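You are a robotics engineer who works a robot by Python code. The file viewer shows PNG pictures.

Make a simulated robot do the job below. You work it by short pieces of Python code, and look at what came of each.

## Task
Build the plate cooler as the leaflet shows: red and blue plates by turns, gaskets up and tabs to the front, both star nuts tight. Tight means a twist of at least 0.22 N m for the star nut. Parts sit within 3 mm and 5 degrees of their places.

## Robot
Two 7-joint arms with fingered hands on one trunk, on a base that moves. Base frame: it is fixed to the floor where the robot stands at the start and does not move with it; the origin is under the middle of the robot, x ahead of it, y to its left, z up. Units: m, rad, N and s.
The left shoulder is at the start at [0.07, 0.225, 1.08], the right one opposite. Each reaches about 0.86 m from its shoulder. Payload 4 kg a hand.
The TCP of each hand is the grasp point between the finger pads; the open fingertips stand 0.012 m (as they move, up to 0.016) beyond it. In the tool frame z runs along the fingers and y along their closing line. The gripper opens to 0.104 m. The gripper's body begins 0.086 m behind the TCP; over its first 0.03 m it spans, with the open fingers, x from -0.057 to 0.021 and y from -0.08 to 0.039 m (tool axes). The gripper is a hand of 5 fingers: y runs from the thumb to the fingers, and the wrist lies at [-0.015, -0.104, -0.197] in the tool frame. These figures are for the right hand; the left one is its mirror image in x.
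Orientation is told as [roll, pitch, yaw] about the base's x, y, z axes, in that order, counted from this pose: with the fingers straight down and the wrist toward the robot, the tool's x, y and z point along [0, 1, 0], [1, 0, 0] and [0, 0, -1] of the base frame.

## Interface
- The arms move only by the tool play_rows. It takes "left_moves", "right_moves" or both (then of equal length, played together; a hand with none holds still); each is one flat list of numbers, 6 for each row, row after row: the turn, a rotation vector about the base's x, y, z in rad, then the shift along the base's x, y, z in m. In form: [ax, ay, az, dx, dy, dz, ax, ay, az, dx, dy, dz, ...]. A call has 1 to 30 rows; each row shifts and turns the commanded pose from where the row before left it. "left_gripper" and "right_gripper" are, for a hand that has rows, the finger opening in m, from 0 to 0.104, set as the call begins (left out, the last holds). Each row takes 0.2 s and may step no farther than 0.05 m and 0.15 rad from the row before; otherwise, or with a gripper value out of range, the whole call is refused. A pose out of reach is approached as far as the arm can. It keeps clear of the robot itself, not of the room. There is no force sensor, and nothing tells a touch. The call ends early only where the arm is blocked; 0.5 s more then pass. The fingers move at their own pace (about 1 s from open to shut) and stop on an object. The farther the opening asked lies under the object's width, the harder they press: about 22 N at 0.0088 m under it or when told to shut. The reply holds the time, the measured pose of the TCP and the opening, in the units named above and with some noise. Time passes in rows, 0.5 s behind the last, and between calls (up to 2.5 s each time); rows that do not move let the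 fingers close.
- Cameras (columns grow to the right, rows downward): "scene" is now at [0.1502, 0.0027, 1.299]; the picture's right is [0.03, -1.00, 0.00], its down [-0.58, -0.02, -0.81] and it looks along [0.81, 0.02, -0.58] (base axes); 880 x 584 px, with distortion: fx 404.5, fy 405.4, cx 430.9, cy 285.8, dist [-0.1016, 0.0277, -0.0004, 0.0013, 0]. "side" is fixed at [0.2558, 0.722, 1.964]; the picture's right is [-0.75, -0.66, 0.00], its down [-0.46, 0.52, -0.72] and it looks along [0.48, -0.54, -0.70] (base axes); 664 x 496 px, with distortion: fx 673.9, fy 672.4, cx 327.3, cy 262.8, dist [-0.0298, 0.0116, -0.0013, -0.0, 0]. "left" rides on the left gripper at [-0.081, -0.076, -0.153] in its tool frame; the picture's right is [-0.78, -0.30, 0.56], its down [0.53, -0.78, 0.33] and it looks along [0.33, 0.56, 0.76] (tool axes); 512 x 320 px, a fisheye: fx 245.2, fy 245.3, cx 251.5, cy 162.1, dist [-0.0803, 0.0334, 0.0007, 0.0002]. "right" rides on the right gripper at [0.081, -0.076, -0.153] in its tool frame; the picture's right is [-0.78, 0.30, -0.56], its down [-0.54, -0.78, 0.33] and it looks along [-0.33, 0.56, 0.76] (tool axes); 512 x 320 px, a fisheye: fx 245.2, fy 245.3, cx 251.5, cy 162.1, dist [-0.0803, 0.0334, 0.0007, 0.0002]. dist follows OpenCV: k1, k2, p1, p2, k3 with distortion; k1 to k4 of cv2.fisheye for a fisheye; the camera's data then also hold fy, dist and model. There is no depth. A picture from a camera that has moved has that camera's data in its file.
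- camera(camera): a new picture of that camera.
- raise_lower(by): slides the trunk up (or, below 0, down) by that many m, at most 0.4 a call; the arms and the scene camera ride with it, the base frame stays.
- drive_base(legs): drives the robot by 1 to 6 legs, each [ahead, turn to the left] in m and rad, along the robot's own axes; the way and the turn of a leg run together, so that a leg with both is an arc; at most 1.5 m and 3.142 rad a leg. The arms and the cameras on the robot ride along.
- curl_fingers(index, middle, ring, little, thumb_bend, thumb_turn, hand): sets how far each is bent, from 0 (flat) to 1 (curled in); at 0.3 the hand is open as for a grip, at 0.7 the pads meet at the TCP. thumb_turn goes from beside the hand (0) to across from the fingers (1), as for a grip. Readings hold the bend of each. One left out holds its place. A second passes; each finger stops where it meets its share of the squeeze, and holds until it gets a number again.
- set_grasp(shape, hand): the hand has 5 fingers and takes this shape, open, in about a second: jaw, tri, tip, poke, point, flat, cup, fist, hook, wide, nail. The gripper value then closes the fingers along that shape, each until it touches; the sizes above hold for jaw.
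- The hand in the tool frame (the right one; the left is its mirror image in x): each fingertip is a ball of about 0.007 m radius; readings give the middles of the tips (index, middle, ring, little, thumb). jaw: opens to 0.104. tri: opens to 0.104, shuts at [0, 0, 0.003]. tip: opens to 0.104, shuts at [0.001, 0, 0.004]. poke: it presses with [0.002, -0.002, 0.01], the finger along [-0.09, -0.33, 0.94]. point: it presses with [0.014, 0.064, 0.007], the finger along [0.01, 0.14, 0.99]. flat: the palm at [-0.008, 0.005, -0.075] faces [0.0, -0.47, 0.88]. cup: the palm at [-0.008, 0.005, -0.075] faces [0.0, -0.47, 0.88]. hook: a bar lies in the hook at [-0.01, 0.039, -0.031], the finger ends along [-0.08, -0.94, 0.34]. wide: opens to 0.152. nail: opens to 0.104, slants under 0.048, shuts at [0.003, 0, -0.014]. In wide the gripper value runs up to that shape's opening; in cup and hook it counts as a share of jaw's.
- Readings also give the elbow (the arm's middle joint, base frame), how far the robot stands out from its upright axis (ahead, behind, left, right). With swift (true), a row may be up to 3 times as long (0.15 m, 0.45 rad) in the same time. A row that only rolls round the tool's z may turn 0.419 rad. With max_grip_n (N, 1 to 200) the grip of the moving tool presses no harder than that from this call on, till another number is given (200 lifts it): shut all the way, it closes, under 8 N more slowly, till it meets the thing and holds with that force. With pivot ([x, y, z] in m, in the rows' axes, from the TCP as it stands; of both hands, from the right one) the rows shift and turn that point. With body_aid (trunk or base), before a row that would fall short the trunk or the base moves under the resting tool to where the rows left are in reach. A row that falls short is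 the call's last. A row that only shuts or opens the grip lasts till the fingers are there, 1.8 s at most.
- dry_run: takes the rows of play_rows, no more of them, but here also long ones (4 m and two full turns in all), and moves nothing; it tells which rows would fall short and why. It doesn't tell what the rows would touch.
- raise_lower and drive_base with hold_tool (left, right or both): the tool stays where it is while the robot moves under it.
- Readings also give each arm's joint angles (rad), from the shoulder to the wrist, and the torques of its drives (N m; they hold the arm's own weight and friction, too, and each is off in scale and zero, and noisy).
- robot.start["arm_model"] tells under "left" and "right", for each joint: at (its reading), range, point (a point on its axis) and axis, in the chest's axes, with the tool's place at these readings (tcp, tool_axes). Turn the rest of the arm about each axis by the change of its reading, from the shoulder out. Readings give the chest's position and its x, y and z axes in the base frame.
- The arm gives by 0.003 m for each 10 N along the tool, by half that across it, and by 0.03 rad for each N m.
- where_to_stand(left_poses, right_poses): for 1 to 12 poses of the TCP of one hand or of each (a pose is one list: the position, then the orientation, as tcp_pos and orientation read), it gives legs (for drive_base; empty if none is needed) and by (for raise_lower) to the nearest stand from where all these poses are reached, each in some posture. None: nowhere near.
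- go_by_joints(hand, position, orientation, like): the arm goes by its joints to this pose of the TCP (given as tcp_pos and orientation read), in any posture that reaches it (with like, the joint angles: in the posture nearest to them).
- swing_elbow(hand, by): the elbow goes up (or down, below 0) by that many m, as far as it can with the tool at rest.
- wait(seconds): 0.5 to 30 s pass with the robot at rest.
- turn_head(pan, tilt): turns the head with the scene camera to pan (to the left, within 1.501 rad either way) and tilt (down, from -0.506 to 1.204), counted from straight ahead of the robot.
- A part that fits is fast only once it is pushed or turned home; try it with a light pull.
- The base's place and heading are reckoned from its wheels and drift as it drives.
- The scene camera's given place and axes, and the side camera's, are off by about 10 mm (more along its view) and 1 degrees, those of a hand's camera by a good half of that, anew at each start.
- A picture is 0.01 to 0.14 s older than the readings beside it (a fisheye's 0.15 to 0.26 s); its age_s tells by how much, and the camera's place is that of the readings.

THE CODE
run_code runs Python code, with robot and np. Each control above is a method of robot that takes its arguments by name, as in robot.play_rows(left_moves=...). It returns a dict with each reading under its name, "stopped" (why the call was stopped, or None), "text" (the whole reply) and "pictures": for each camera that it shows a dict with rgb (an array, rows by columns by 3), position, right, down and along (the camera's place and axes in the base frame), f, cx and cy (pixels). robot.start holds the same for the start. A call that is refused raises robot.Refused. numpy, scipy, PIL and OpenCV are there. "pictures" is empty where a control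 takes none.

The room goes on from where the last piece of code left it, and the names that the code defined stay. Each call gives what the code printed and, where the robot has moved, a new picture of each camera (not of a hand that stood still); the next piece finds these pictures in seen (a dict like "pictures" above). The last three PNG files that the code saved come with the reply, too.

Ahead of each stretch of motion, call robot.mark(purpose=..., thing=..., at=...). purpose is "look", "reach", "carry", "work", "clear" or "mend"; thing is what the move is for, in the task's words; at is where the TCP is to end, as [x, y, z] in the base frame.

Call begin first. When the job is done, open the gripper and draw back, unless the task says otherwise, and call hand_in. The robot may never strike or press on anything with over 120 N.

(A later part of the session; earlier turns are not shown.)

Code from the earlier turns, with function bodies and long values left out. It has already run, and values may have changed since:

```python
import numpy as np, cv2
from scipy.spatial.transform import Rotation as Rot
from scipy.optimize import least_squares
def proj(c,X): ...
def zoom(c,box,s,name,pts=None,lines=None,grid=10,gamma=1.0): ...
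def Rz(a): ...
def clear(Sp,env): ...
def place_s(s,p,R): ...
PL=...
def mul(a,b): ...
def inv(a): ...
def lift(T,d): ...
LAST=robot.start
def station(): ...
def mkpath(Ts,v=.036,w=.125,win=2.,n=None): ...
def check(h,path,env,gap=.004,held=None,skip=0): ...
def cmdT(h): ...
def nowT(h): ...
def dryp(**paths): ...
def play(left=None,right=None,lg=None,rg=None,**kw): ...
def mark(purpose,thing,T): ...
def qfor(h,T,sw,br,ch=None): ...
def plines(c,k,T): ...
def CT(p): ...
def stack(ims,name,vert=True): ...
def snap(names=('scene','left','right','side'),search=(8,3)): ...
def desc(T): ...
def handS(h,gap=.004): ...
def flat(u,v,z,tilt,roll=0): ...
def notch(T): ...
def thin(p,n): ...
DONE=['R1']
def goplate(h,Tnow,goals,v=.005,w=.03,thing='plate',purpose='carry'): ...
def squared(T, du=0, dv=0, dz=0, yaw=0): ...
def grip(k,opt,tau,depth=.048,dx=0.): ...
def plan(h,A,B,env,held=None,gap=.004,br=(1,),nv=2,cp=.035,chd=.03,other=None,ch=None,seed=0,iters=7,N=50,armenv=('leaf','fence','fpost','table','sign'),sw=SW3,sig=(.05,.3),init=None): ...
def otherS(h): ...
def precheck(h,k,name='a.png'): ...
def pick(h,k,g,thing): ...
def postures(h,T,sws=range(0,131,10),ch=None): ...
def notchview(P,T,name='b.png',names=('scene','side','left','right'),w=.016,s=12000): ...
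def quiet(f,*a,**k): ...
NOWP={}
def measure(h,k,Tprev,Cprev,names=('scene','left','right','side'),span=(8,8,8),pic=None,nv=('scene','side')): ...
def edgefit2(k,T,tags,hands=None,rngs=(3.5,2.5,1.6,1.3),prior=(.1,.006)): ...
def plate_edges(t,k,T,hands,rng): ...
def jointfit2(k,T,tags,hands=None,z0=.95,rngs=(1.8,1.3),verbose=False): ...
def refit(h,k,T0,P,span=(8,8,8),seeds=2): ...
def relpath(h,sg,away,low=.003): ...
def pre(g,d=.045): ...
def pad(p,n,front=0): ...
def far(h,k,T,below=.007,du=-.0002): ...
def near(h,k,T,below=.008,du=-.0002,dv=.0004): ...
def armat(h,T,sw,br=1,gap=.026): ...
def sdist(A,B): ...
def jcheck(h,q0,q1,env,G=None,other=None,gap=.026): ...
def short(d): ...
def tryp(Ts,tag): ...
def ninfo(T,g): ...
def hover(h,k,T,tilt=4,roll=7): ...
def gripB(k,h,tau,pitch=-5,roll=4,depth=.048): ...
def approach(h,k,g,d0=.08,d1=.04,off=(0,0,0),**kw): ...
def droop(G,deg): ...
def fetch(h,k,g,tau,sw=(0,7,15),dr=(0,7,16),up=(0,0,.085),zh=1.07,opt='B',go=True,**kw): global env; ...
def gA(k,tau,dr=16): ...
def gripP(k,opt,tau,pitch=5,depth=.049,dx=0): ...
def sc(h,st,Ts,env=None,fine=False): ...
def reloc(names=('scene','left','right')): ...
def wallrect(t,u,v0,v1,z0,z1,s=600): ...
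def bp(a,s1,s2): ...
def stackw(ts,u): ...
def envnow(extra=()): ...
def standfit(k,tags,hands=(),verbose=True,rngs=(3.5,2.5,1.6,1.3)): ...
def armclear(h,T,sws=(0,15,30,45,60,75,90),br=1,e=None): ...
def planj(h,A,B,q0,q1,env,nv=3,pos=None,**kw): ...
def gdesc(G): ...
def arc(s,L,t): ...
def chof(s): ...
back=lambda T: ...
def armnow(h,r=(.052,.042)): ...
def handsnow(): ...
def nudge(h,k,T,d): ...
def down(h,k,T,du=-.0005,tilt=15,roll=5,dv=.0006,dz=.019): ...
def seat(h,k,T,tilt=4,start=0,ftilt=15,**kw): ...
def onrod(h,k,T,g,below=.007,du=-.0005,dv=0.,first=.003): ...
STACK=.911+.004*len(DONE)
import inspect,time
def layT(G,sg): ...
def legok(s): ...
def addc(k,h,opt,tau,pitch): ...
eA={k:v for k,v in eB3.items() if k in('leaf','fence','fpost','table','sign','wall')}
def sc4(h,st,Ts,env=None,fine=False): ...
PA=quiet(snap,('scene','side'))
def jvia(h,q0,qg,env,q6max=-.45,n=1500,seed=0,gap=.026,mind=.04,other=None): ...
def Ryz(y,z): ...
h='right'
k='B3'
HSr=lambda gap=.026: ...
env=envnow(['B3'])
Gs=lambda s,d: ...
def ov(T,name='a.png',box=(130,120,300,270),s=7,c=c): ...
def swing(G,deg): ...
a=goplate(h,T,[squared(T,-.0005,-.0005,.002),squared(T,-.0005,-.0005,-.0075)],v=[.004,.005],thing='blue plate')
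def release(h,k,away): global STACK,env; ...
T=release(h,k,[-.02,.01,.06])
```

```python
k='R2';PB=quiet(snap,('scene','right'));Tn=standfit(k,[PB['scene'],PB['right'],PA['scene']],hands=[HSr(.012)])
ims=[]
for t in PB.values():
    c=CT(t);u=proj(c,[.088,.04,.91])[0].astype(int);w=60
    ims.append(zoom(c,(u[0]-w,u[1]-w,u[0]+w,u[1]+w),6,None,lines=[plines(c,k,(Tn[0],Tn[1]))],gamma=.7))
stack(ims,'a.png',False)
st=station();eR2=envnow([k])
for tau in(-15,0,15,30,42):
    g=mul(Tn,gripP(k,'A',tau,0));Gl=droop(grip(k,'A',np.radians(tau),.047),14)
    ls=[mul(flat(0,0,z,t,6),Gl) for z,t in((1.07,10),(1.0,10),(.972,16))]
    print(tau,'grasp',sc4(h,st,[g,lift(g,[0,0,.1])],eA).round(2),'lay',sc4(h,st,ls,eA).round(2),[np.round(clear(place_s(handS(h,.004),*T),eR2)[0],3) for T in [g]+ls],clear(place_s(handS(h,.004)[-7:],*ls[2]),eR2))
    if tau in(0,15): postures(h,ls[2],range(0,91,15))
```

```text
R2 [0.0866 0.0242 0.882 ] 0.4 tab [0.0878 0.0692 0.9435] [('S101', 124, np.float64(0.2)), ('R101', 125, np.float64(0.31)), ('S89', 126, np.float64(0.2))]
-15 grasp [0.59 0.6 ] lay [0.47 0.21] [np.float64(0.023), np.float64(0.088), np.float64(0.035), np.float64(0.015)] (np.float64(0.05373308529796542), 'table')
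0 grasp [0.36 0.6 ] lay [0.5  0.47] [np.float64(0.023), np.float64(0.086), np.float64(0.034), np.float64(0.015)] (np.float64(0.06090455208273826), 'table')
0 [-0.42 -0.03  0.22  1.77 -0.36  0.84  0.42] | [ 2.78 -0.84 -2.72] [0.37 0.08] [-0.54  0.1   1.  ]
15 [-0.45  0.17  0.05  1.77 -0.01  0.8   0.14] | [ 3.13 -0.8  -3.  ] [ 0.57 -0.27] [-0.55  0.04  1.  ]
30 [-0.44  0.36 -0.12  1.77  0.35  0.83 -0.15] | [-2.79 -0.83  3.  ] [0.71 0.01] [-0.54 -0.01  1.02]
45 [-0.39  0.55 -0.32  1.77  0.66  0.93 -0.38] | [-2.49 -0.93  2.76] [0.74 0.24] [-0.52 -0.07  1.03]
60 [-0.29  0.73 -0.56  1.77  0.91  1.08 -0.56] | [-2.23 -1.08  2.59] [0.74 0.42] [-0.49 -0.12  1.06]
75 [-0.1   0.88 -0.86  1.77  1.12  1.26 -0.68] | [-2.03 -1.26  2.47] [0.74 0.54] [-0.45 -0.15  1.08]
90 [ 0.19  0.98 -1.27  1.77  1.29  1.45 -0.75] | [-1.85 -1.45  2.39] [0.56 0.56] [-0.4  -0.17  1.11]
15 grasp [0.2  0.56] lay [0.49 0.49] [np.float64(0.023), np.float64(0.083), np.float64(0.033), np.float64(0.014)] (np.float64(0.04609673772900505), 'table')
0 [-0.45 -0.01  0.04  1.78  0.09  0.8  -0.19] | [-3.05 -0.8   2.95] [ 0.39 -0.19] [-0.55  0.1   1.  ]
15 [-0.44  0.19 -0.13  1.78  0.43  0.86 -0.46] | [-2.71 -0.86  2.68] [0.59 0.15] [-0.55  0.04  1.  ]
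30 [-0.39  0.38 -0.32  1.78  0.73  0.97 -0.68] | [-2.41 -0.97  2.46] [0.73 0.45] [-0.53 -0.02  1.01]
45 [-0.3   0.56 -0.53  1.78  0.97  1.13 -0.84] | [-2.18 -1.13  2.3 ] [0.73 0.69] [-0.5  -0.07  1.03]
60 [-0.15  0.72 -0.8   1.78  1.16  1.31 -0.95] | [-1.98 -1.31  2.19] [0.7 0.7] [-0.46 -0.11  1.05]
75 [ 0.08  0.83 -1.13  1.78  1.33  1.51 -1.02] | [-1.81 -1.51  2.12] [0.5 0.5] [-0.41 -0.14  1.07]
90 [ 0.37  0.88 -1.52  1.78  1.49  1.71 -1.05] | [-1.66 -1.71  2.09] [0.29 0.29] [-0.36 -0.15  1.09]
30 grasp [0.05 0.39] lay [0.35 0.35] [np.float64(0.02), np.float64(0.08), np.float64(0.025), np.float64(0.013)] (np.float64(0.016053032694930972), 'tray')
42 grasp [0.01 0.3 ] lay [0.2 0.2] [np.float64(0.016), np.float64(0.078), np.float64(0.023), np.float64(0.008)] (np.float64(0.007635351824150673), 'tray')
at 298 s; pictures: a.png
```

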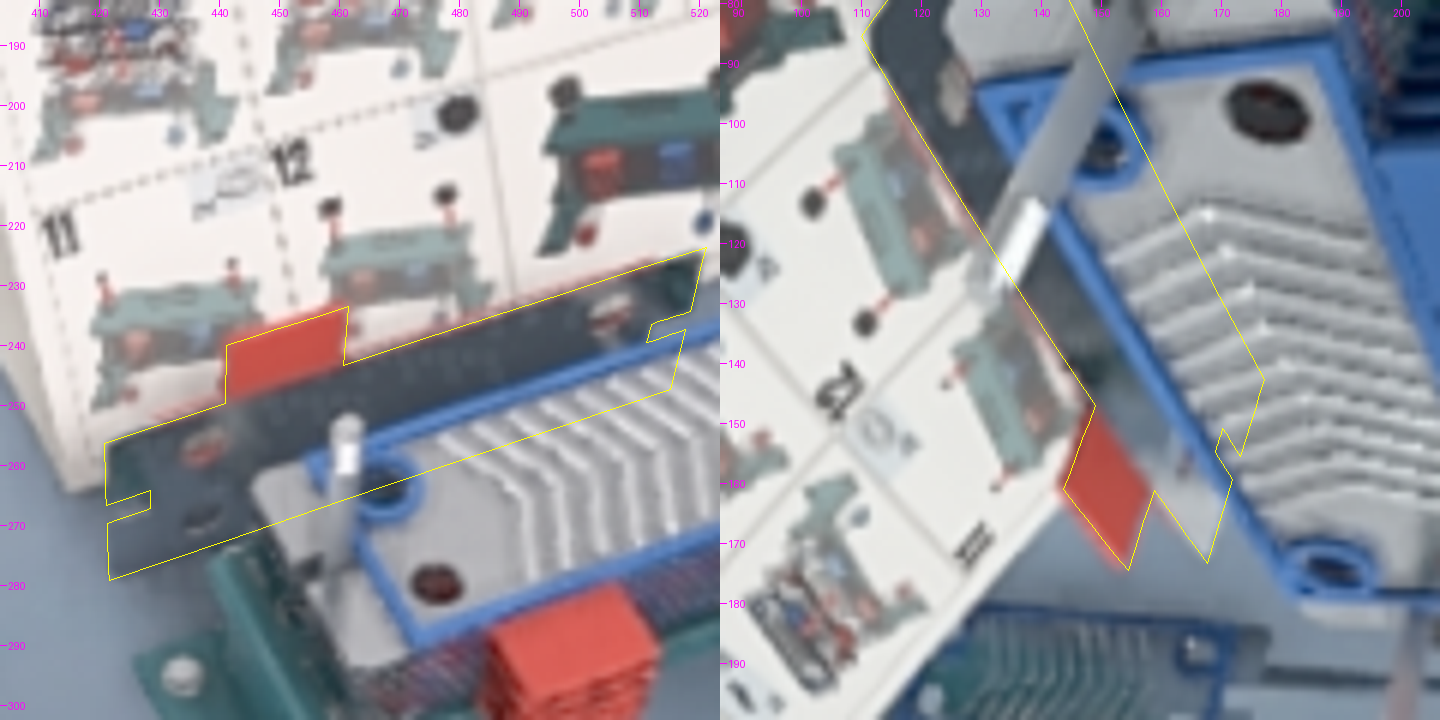

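```python
PL[k]=Tn;env=envnow();eR2=envnow([k]);tau=15
g=mul(PL[k],gripP(k,'A',tau,0,dx=-.002));postures(h,g,range(10,91,20))
Ts=plan(h,cmdT(h),pre(g,.1),env,gap=.026,other=otherS('left'),chd=.04);pa=mkpath(Ts+[pre(g,.045)],v=[.04]*(len(Ts)-1)+[.022])
print(len(pa),[t[0].round(3) for t in Ts],check(h,pa,env,.026)[0],dryp(right=thin(pa,27)+[g,lift(g,[0,0,.1])]))
Gm=droop(grip(k,'A',np.radians(tau),.047,-.002),14);hv=mul(flat(0,0,1.075,10,5),Gm);postures(h,hv,range(10,91,20))
```

```text
10 [ 0.34  0.08 -0.19  1.74  2.99  1.43 -3.13] | [-0.15 -1.43  0.01] [-0.13  0.48] [-0.3   0.06  1.  ]
30 [ 0.42  0.32 -0.44  1.74 -3.11  1.45 -2.86] | [ 0.03 -1.45  0.28] [-0.25  0.56] [-0.28 -0.01  1.02]
50 [ 0.58  0.54 -0.74  1.74 -2.93  1.42 -2.58] | [ 0.21 -1.42  0.56] [-0.07  0.59] [-0.26 -0.08  1.07]
70 [ 0.84  0.69 -1.13  1.74 -2.77  1.34 -2.32] | [ 0.38 -1.34  0.83] [0.1  0.67] [-0.23 -0.12  1.13]
90 [ 1.17  0.75 -1.59  1.74 -2.62  1.22 -2.06] | [ 0.52 -1.22  1.08] [0.24 0.77] [-0.2  -0.13  1.2 ]
plan rows 23 hand 0.047 plate None other 0.465 joint 0.49
29 [array([-0.096, -0.037,  1.04 ]), array([-0.018,  0.011,  1.052]), array([0.04 , 0.045, 1.053]), array([0.089, 0.094, 1.03 ])] (np.float64(0.0276), 'R2t', 28) every row is in reach
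10 [-0.46  0.14 -0.06  2.03  0.38  0.71 -0.46] | [-2.76 -0.71  2.68] [0.48 0.1 ] [-0.55  0.06  1.  ]
30 [-0.41  0.42 -0.27  2.03  0.8   0.88 -0.81] | [-2.34 -0.88  2.33] [0.48 0.48] [-0.53 -0.03  1.02]
50 [-0.28  0.69 -0.54  2.03  1.09  1.13 -1.02] | [-2.05 -1.13  2.12] [0.48 0.48] [-0.49 -0.11  1.05]
70 [-0.    0.9  -0.93  2.03  1.3   1.41 -1.14] | [-1.85 -1.41  2.  ] [0.48 0.48] [-0.43 -0.16  1.09]
90 [ 0.47  1.   -1.52  2.03  1.47  1.71 -1.2 ] | [-1.67 -1.71  1.94] [0.3 0.3] [-0.35 -0.18  1.13]
at 298 s; pictures: scene, side
```

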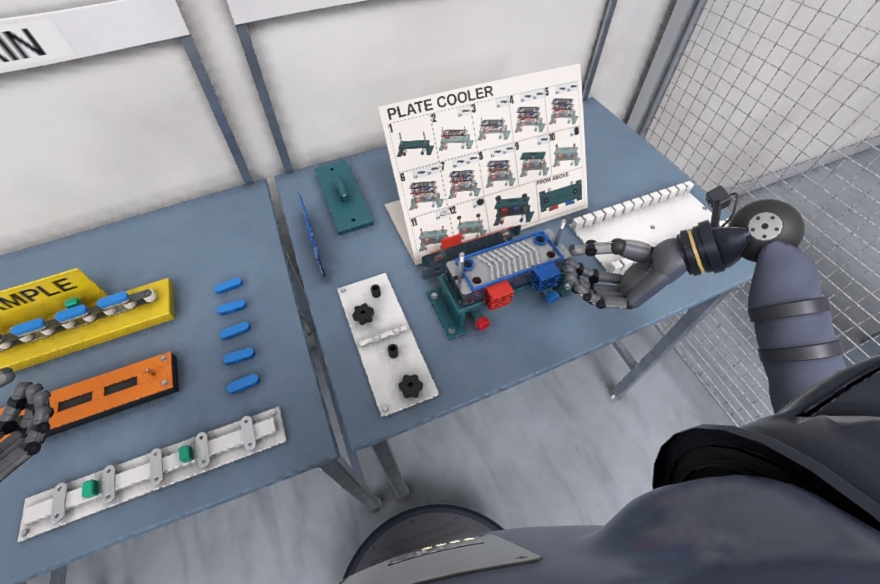

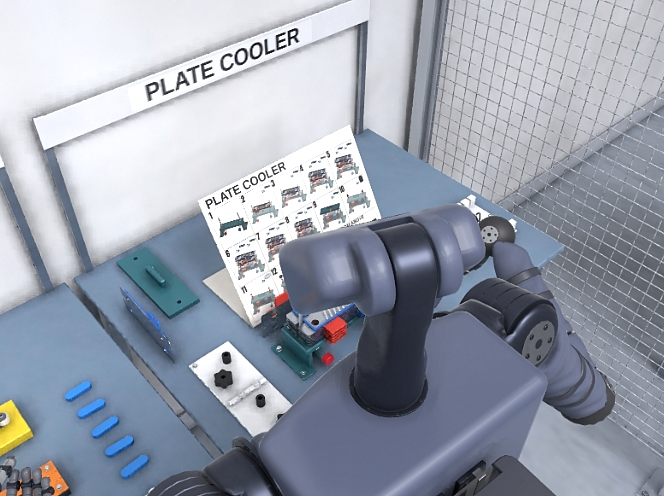

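```python
t0=time.time();A=lift(g,[.004,0,.1]);qa,_=qfor(h,A,50,1)
cands=[]
for br,swb in((1,45),(0,30)):
    qb,_=qfor(h,hv,swb,br)
    pos=[(.085,.075,1.09),(.04,.06,1.12),(-.02,.05,1.11)]
    Ts2=planj(h,A,hv,qa,qb,eR2,3,pos,held=droop(grip(k,'A',np.radians(tau),.047,-.002),7),other=otherS('left'),cp=.045,sig=(.02,.15),br=(0,1) if br==0 else (1,))
    pc=mkpath([g]+Ts2,v=[.017]+[.036]*(len(Ts2)-1));n=len(pc)
    Gq=lambda s,d:droop(grip(k,'A',np.radians(tau+s),.047,-.002),d)
    c=[check(h,pc,eR2,.004,Gq(s,0),skip=7) for s in(0,15)]+[check(h,pc,eR2,.004,Gq(s,22),skip=n//2) for s in(0,15)]
    d=dryp(right=thin(pa,9)+thin(pc,19)+[mul(flat(0,0,z,t,6),Gm) for z,t in((1.0,10),(STACK+.02,16))]);print(br,n,[t[0].round(3) for t in Ts2],c[0][0],[x[1] for x in c],short(d));cands.append((Ts2,pc))
print(time.time()-t0)
```

```text
plan rows 14 hand 0.080 plate 0.047 other 0.408 joint 0.31
1 23 [array([0.093, 0.068, 1.034]), array([0.117, 0.061, 1.1  ]), array([0.054, 0.054, 1.123]), array([-0.019,  0.044,  1.113]), array([-0.049,  0.043,  1.089])] (np.float64(0.0781), 'rodL', 8) [(np.float64(0.0587), 'leaf', 11), (np.float64(0.0327), 'leaf', 11), (np.float64(0.0373), 'rodR', 22), (np.float64(0.046), 'rodR', 22)] every row is in reach
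plan rows 15 hand 0.075 plate 0.045 other 0.459 joint 0.26
0 24 [array([0.093, 0.068, 1.034]), array([0.071, 0.077, 1.092]), array([0.044, 0.032, 1.107]), array([0.01 , 0.068, 1.11 ]), array([-0.049,  0.043,  1.089])] (np.float64(0.0728), 'rodL', 8) [(np.float64(0.0523), 'stack', 8), (np.float64(0.0375), 'leaf', 14), (np.float64(0.0373), 'rodR', 23), (np.float64(0.046), 'rodR', 23)] every row is in reach
36.6783812046051
at 298 s; pictures: scene, side
```

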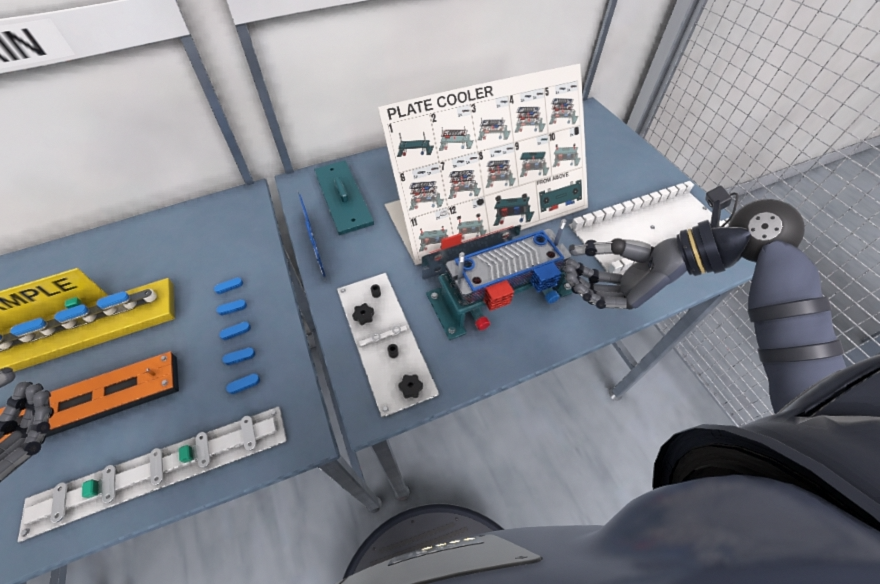

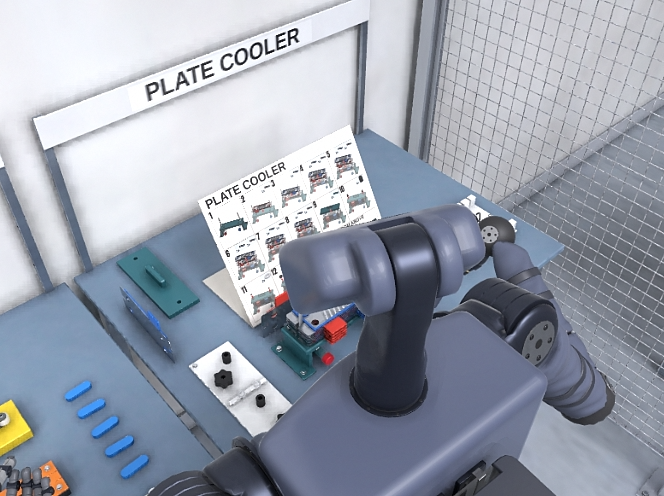

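```python
mark('reach','red plate',g);play(right=pa,rg=.026);P=precheck(h,k)
```

```text
right at [0.087  0.0798 0.9791] err mm [-1.8  0.2  1.8] rot [-0.003 -0.002  0.   ] gap 0.0253 q [0.819, 0.646, -0.991, 1.815, 0.379, -1.487, 0.742] elb [-0.23 -0.11  1.12] t 303.7
R102 15 [-0.0009  0.0012 -0.0001 -0.0009 -0.0007 -0.0015]
S102 35 [ 0.0008  0.0001 -0.     -0.0001 -0.0002  0.0002]
at 304 s; pictures: scene, right, side, a.png
```

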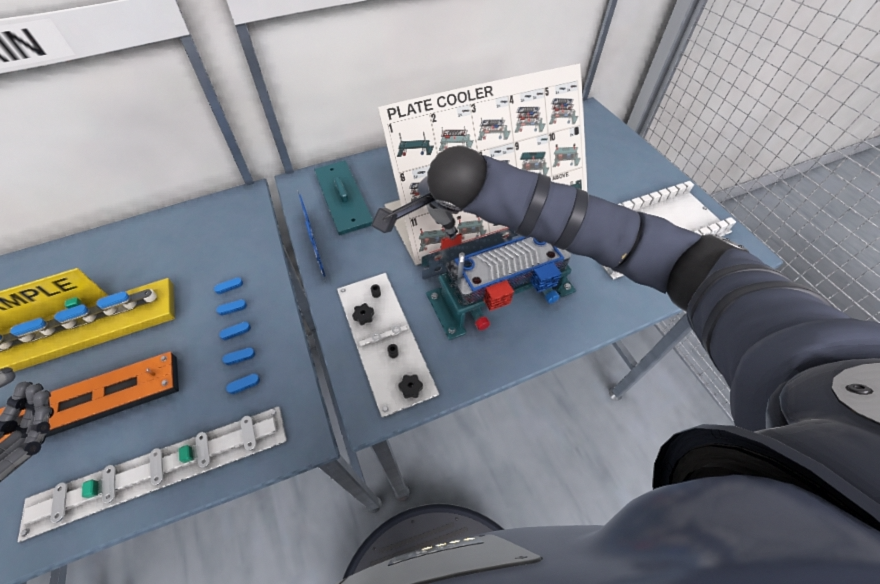

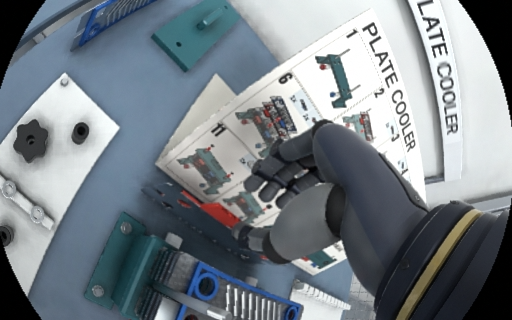

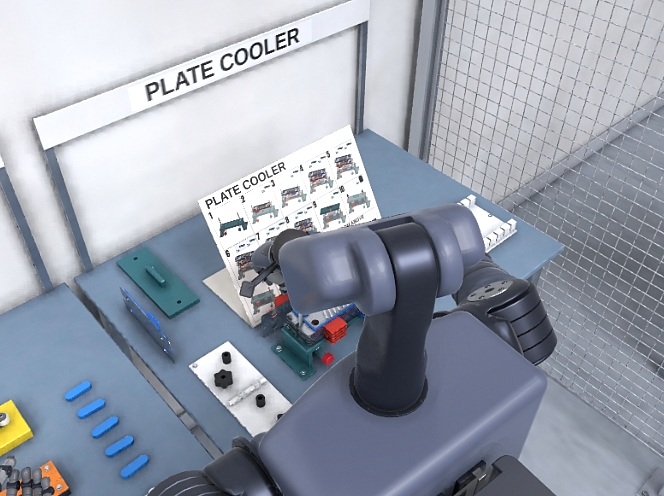

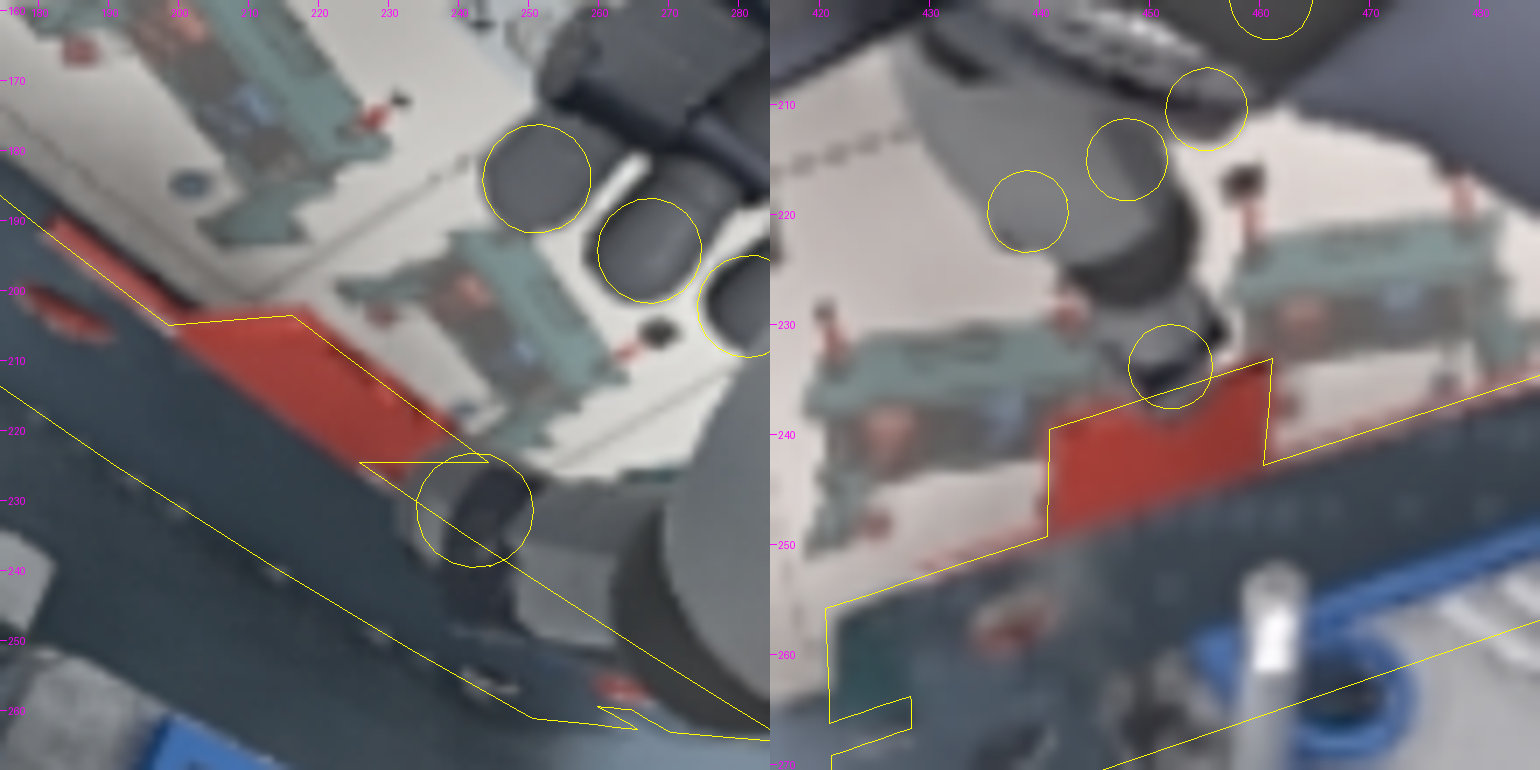

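```python
PR2=P
pick(h,k,g,'red plate');P=precheck(h,k)
Ts2,pc=cands[0];print(dryp(right=thin(pc,27)+[mul(flat(0,0,z,t,6),Gm) for z,t in((1.0,10),(STACK+.02,16))]))
```

```text
right at [0.0885 0.0687 0.9347] err mm [-0.3  0.8  0.8] rot [-0.003 -0.     0.   ] gap 0.0253 q [0.757, 0.661, -1.025, 1.742, 0.33, -1.361, 0.761] elb [-0.24 -0.11  1.12] t 305.0
right at [0.0884 0.0688 0.9344] err mm [-0.4  0.8  0.5] rot [-0.003 -0.     0.   ] gap 0.0 q [0.757, 0.66, -1.025, 1.742, 0.328, -1.361, 0.763] elb [-0.24 -0.11  1.12] t 306.7
[[0.01, 0.0053, 0.0045], [-0.0115, 0.0087, 0.0046], [-0.0279, 0.0011, -0.0003], [-0.0433, 0.003, -0.0113], [-0.0001, -0.006, 0.0018]]
R103 20 [-0.0006  0.0004  0.0006 -0.0001 -0.0008 -0.0012]
S103 45 [ 0.0009  0.0003 -0.      0.     -0.0004  0.0002]
every row is in reach
at 307 s; pictures: scene, right, side, a.png
```

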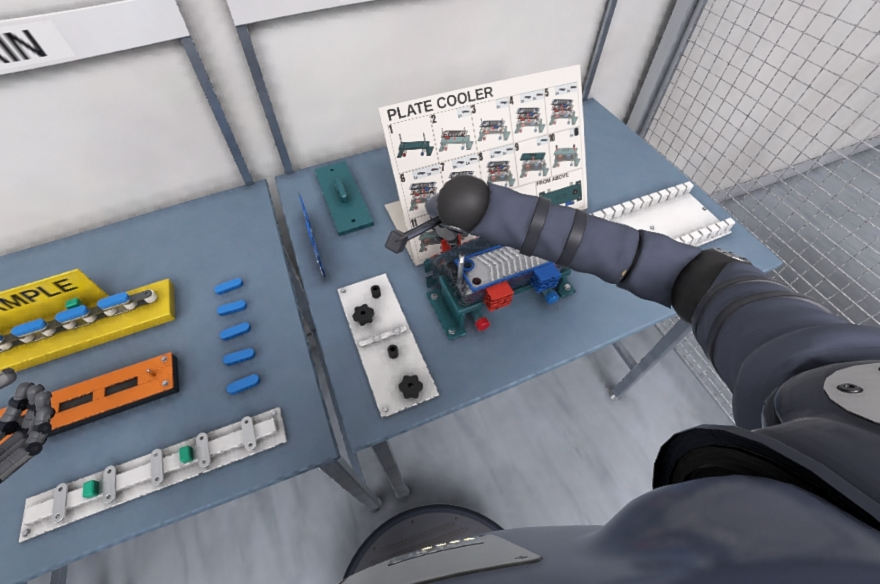

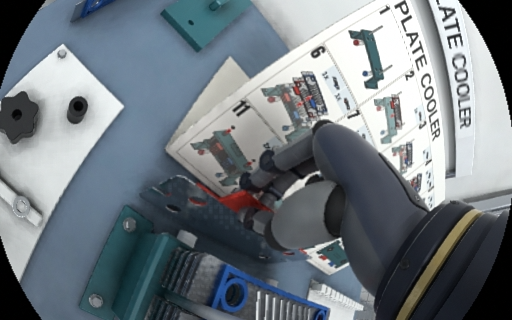

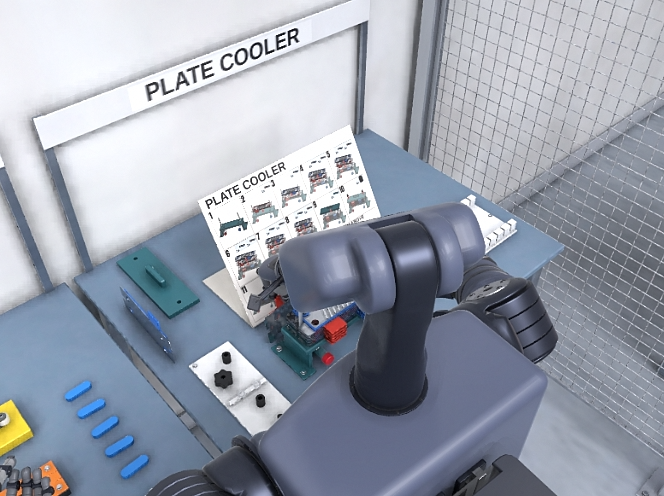

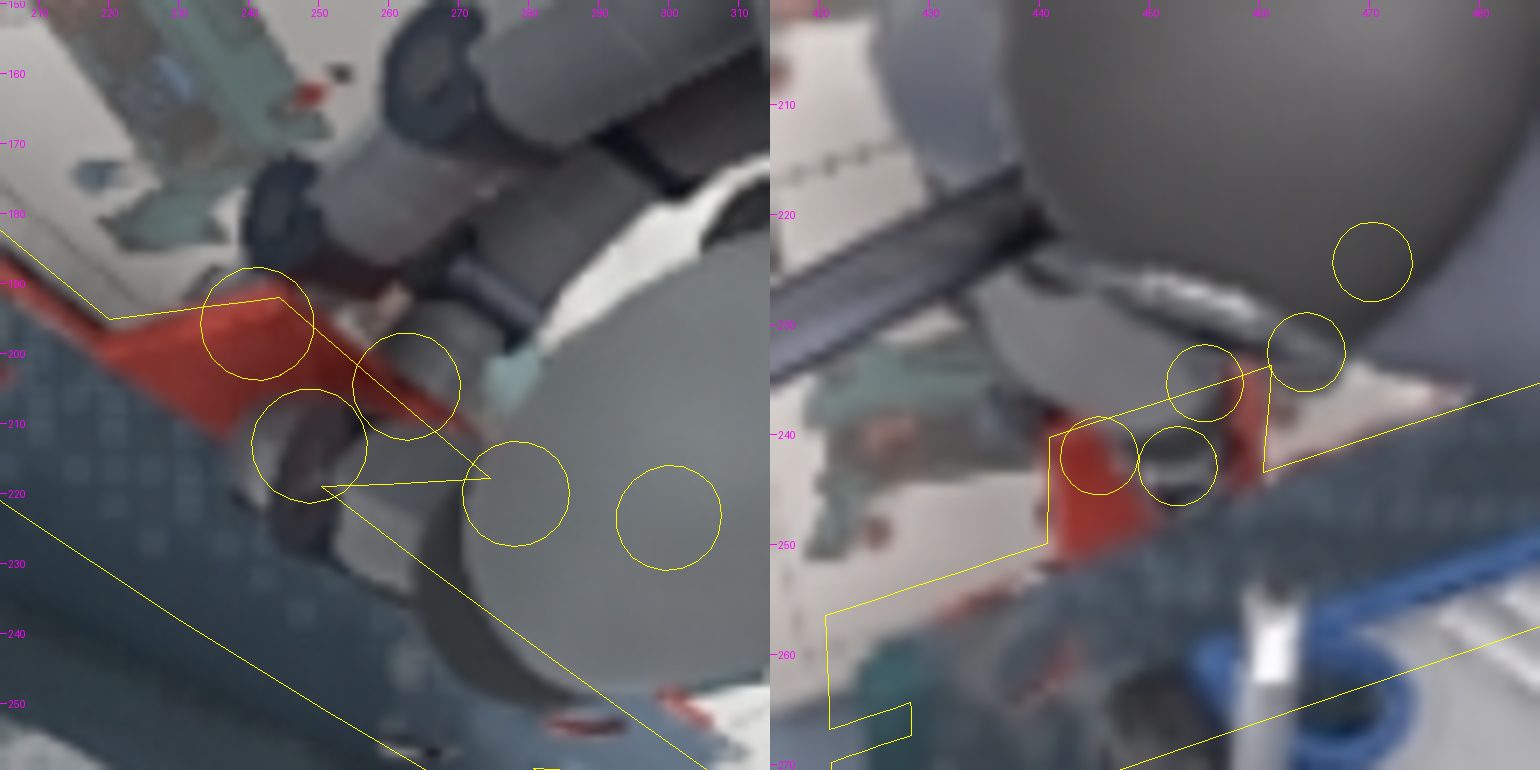

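```python
piv=PL[k][0]+PL[k][1]@np.array([.045,.048,0]);res=[]
for a in(4,8,12):
    R=Rz(np.radians(a));T0=(piv+R@(PL[k][0]-piv),R@PL[k][1]);Tf,s=edgefit2(k,T0,[P['right'],P['scene']],hands=[HSr(.004)],prior=(.05,.001));res.append((s,Tf));print(a,s,gdesc(mul(inv(Tf),nowT(h))))
T0f=max(res,key=lambda x:x[0])[1];G0=mul(inv(T0f),nowT(h));c=CT(P['right']);ov(T0f,box=(130,150,340,290),s=6,c=c)
for Ts_,pc_ in cands:
    n=len(pc_);print([check(h,pc_,eR2,.004,swing(G0,s),skip=6)[1] for s in(0,-15)],[check(h,pc_,eR2,.004,droop(swing(G0,s),20),skip=n//2)[1] for s in(0,-15)])
```

```text
4 0.14664825406956553 ('pinch', array([42.6, 50. ,  3.6]), 'tau 11.5 pitch -1.9 roll 3.1')
8 0.128331996678738 ('pinch', array([47.2, 48.1,  1.1]), 'tau 20.1 pitch -0.4 roll 10.5')
12 0.19416340612099142 ('pinch', array([46.3, 57.3,  0.5]), 'tau 13.8 pitch -2.7 roll 11.1')
[(np.float64(0.0379), 'leaf', 10), (np.float64(0.0132), 'leaf', 11)] [(np.float64(0.0639), 'rodL', 22), (np.float64(0.0531), 'leaf', 12)]
[(np.float64(0.0389), 'leaf', 7), (np.float64(0.0232), 'leaf', 13)] [(np.float64(0.0628), 'rodL', 13), (np.float64(0.0447), 'leaf', 15)]
at 307 s; pictures: a.png
```

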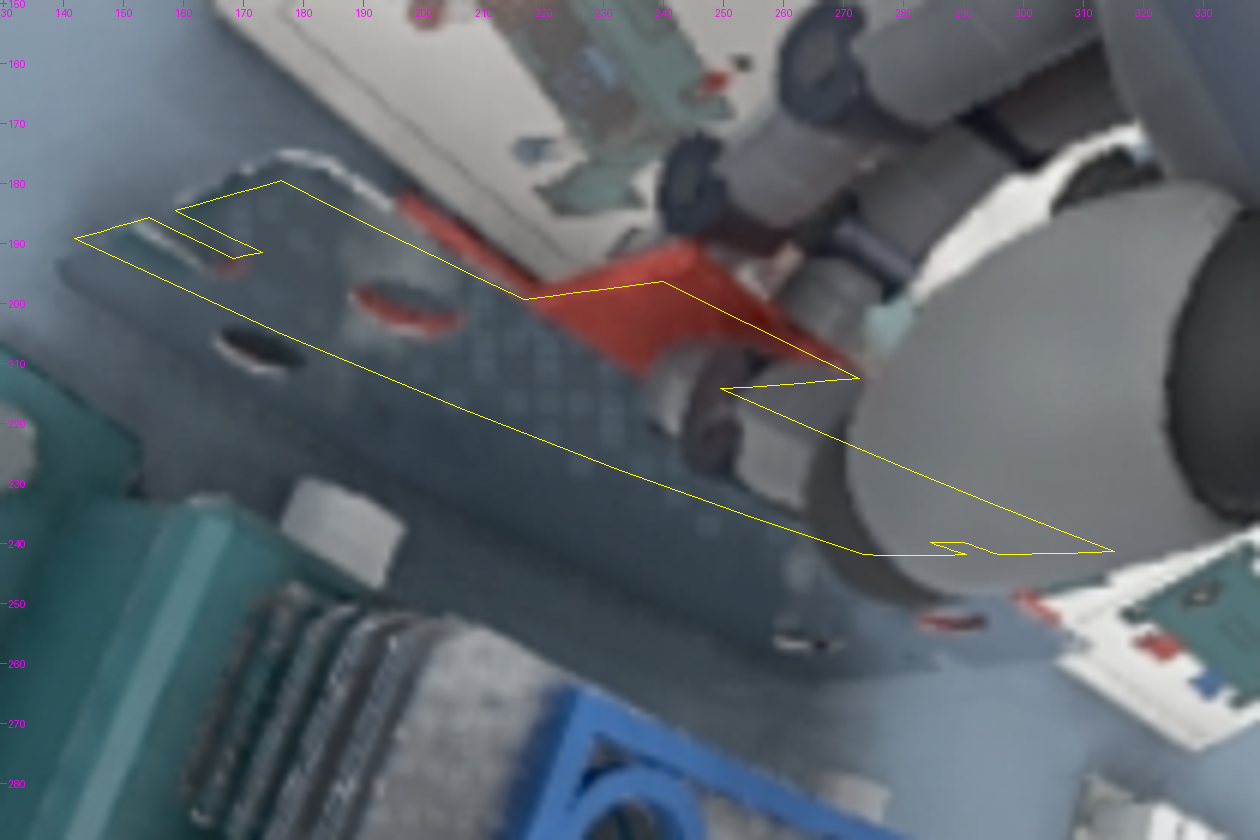

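```python
X=np.array([[.072,.018,0],[.072,-.018,0],[-.072,.018,0],[-.072,-.018,0],[.065,.0615,.001],[.1035,.0335,0]]);UV=np.array([[197,200.5],[172,208.5],[289,251.5],[263,255],[244,190],[177,175]])
def Tx(x): R=Rot.from_rotvec(x[:3]).as_matrix();return piv+x[3:]+R@(PL[k][0]-piv),R@PL[k][1]
s=least_squares(lambda x:np.r_[(proj(c,X@Tx(x)[1].T+Tx(x)[0])-UV).ravel(),x[3:]/.002,x[:3]/.2],np.zeros(6));T0f=Tx(s.x);print(np.degrees(s.x[:3]),s.x[3:],s.fun[:12].round(1))
G0=mul(inv(T0f),nowT(h));print(gdesc(G0));ov(T0f,box=(130,150,340,290),s=6,c=c)
for Ts_,pc_ in cands:
    n=len(pc_);print([check(h,pc_,eR2,.004,swing(G0,s),skip=6)[1] for s in(0,15)],[check(h,pc_,eR2,.004,droop(swing(G0,s),20),skip=n//2)[1] for s in(0,15)],gdesc(swing(G0,15)))
```

```text
[ 0.1249 10.3713  5.5173] [0.0002 0.0019 0.0008] [-0.4 -0.1  0.1  0.  -0.8 -0.   0.9  0.  -0.6  0.1  1.   0.2]
('pinch', array([42.6, 51.9,  1. ]), 'tau 16.0 pitch 8.5 roll 8.0')
[(np.float64(0.0365), 'stack', 7), (np.float64(0.0328), 'stand', 7)] [(np.float64(0.0439), 'rodR', 21), (np.float64(0.0485), 'rodR', 22)] ('pinch', array([41.8, 52. ,  1. ]), 'tau 1.0 pitch 8.5 roll 8.0')
[(np.float64(0.0345), 'stack', 8), (np.float64(0.0315), 'stand', 7)] [(np.float64(0.044), 'rodR', 23), (np.float64(0.0485), 'rodR', 23)] ('pinch', array([41.8, 52. ,  1. ]), 'tau 1.0 pitch 8.5 roll 8.0')
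at 307 s; pictures: a.png
```

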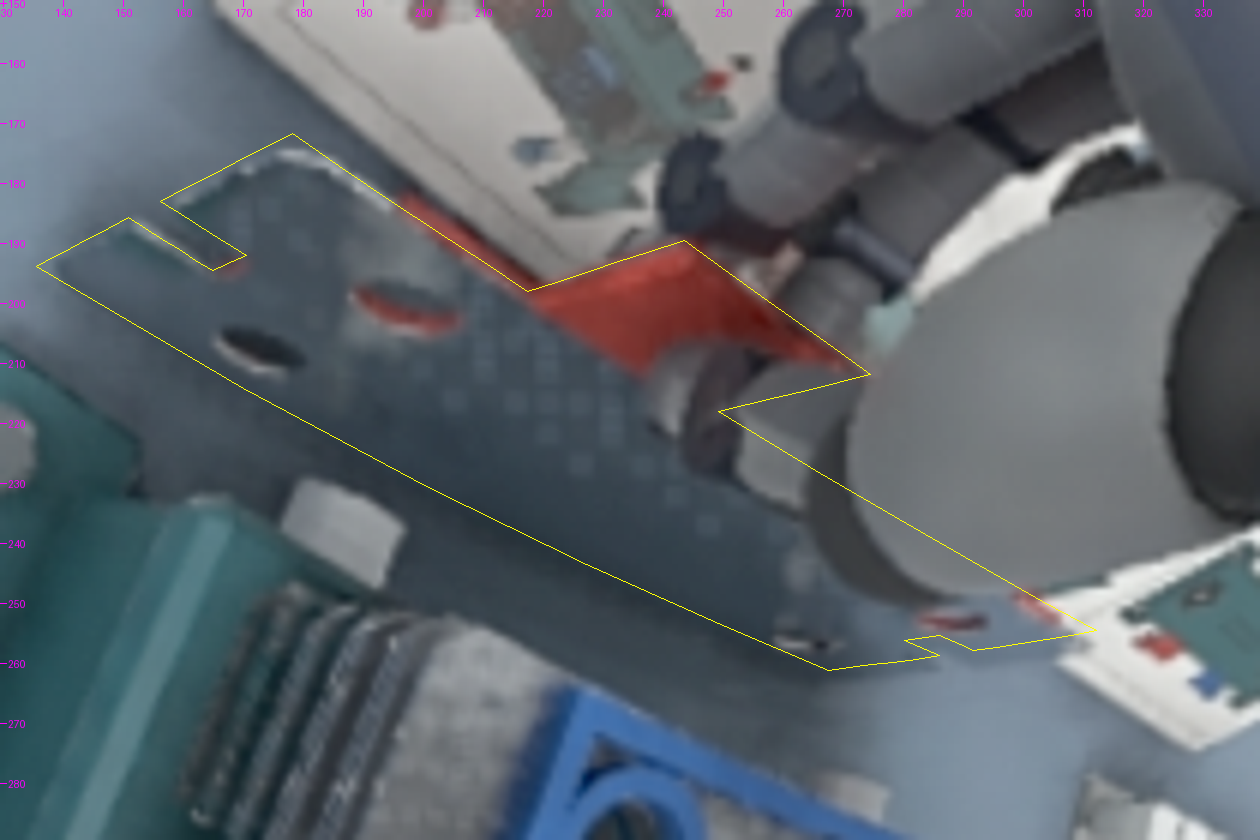

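```python
Ts2,pc=cands[0];n=len(pc)
cc=[check(h,pc,eR2,.004,swing(G0,s),skip=6)[1] for s in(-15,-25)]+[check(h,pc,eR2,.004,droop(swing(G0,s),12),skip=n//2)[1] for s in(-15,-25)];print(cc)
assert min(x[0] for x in cc)>.012
env=eR2
mark('carry','red plate',hv);play(right=pc);NOWP[h]=nowT(h)[0]-cmdT(h)[0]
T,P=measure(h,k,mul(hv,inv(droop(G0,5))),hv,span=(20,20,24),pic='a.png',nv=None);Gn=mul(inv(T),cmdT(h));print(gdesc(Gn),LAST['right_fingertips'])
```

```text
[(np.float64(0.0364), 'leaf', 11), (np.float64(0.0236), 'leaf', 11), (np.float64(0.053), 'rodL', 22), (np.float64(0.0482), 'leaf', 12)]
right at [-0.05    0.0427  1.0875] err mm [-1.2  0.1 -1.7] rot [0.001 0.002 0.005] gap 0.0 q [0.274, 0.986, -1.293, 2.035, -1.74, -1.606, 1.96] elb [-0.38 -0.18  1.11] t 311.6
scores [(0.73, 1.0682), (0.72, 1.0682), (0.15, 1.0828)]
joint [('S104', '100:0.08', '267:0.16', '14:0.26'), ('L104', '66:0.10', '119:0.16', '15:0.10'), ('R104', '46:0.09', '118:0.19', '15:0.12')]
plate (array([0.0014, 0.0045, 1.0684]), array([10.8, 13. ,  2.7])) moved in hand [ -0.7   4.8 -12.7] [17.8 -0.6  0.5]
  rod 1 in plate: along 91.5 across -0.9, plate above tip 81.3
  rod -1 in plate: along 100.6 across 4.1, plate above tip 45.6
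('pinch', array([42.6, 50.8,  1.6]), 'tau 15.7 pitch 16.9 roll -10.9') [[0.0041, 0.0073, 0.0041], [-0.0102, 0.0052, 0.0035], [-0.0279, -0.0005, 0.0], [-0.0425, 0.0022, -0.0124], [0.0012, -0.0065, 0.001]]
at 312 s; pictures: scene, right, side, a.png
```

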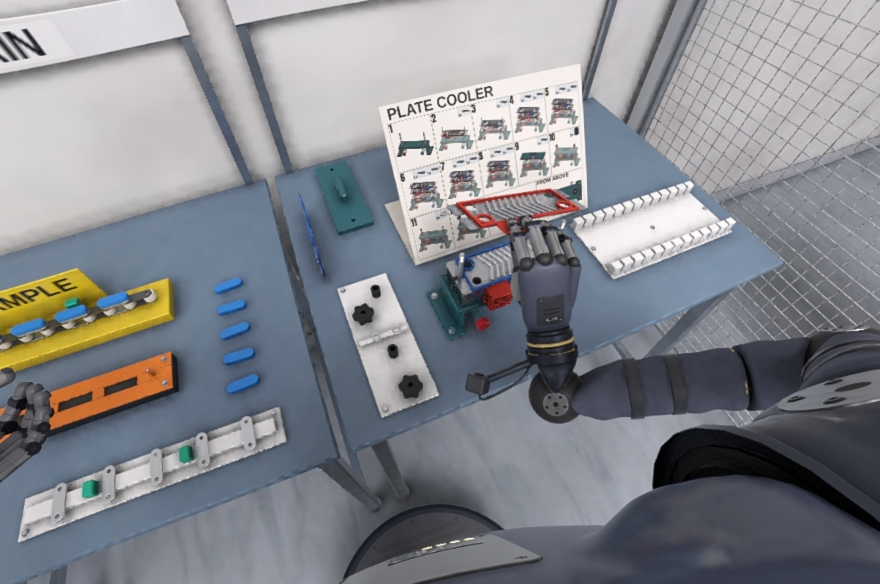

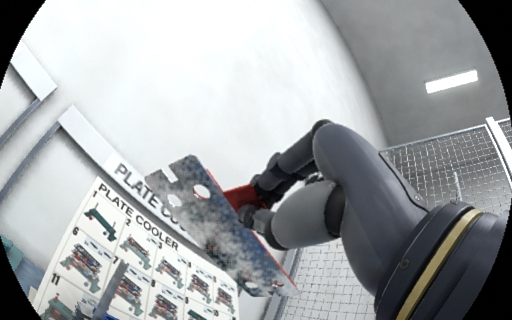

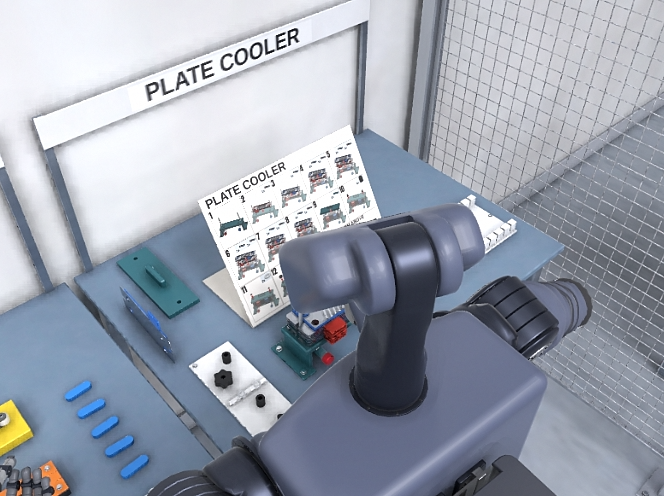

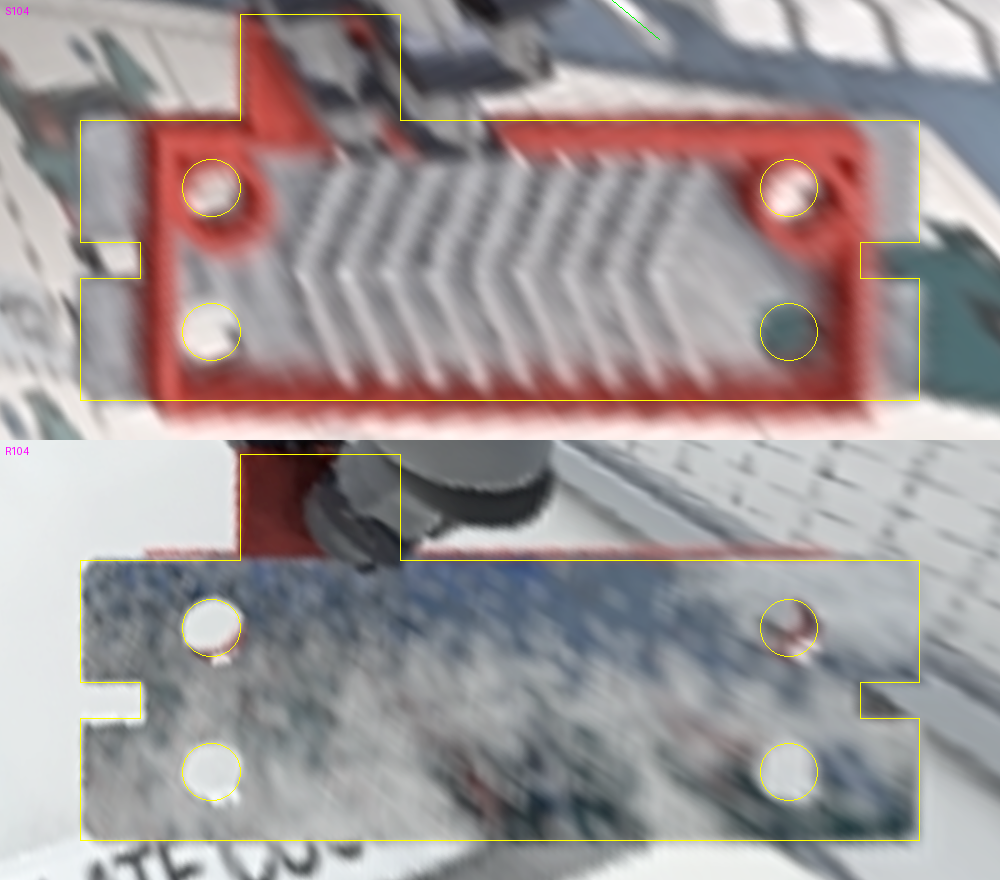

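```python
for z,t,r in((1.02,10,7),(.99,10,7),(STACK+.019,16,5)):
    Tt=mul(flat(0,0,z,t,r),Gn);print(z,clear(place_s(handS(h,.004),*Tt),env),clear(place_s(handS(h,.004)[-7:],*Tt),env),[x[1:] for x in armclear(h,Tt,(45,75,90))])
T,P=hover(h,k,T,10,8);notchview(P,T,names=('scene','right'))
```

```text
1.02 (np.float64(0.04657932552963186), 'tabR') (np.float64(0.04974426024314603), 'tray') [(0.05, 'table', 0.59), (0.05, 'table', 0.43), (0.05, 'table', 0.22)]
0.99 (np.float64(0.022225913476797206), 'tabR') (np.float64(0.024914523136316338), 'table') [(0.031, 'table', 0.56), (0.031, 'table', 0.39), (0.031, 'table', 0.19)]
0.9700000000000001 (np.float64(0.01004056402776777), 'tabR') (np.float64(0.020828530444944707), 'table') [(0.042, 'table', 0.57), (0.041, 'table', 0.49), (0.041, 'table', 0.29)]
6 rows (np.float64(0.0491), 'tabR', 6) every row is in reach
right at [-0.0511  0.0417  1.0379] err mm [-1.   0.4 -0. ] rot [ 0.003  0.004 -0.004] gap 0.0 q [0.243, 0.876, -1.306, 1.81, -1.834, -1.686, 2.019] elb [-0.38 -0.15  1.09] t 313.2
scores [(0.72, 1.0239), (0.71, 1.0239), (0.47, 1.0229)]
joint [('S105', '102:0.06', '283:0.18', '19:0.39'), ('L105', '66:0.11', '80:0.19', '19:0.09'), ('R105', '44:0.10', '118:0.28', '20:0.09')]
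plate (array([ 0.0001, -0.0001,  1.0241]), array([ 2.4, 12.8,  2.2])) moved in hand [ 0.3 -1.   0.6] [-5.4  2.7  2.1]
  rod 1 in plate: along 94.6 across -3.1, plate above tip 23.3
  rod -1 in plate: along 94.3 across 3.3, plate above tip 15.9
at 313 s; pictures: scene, right, side, b.png
```

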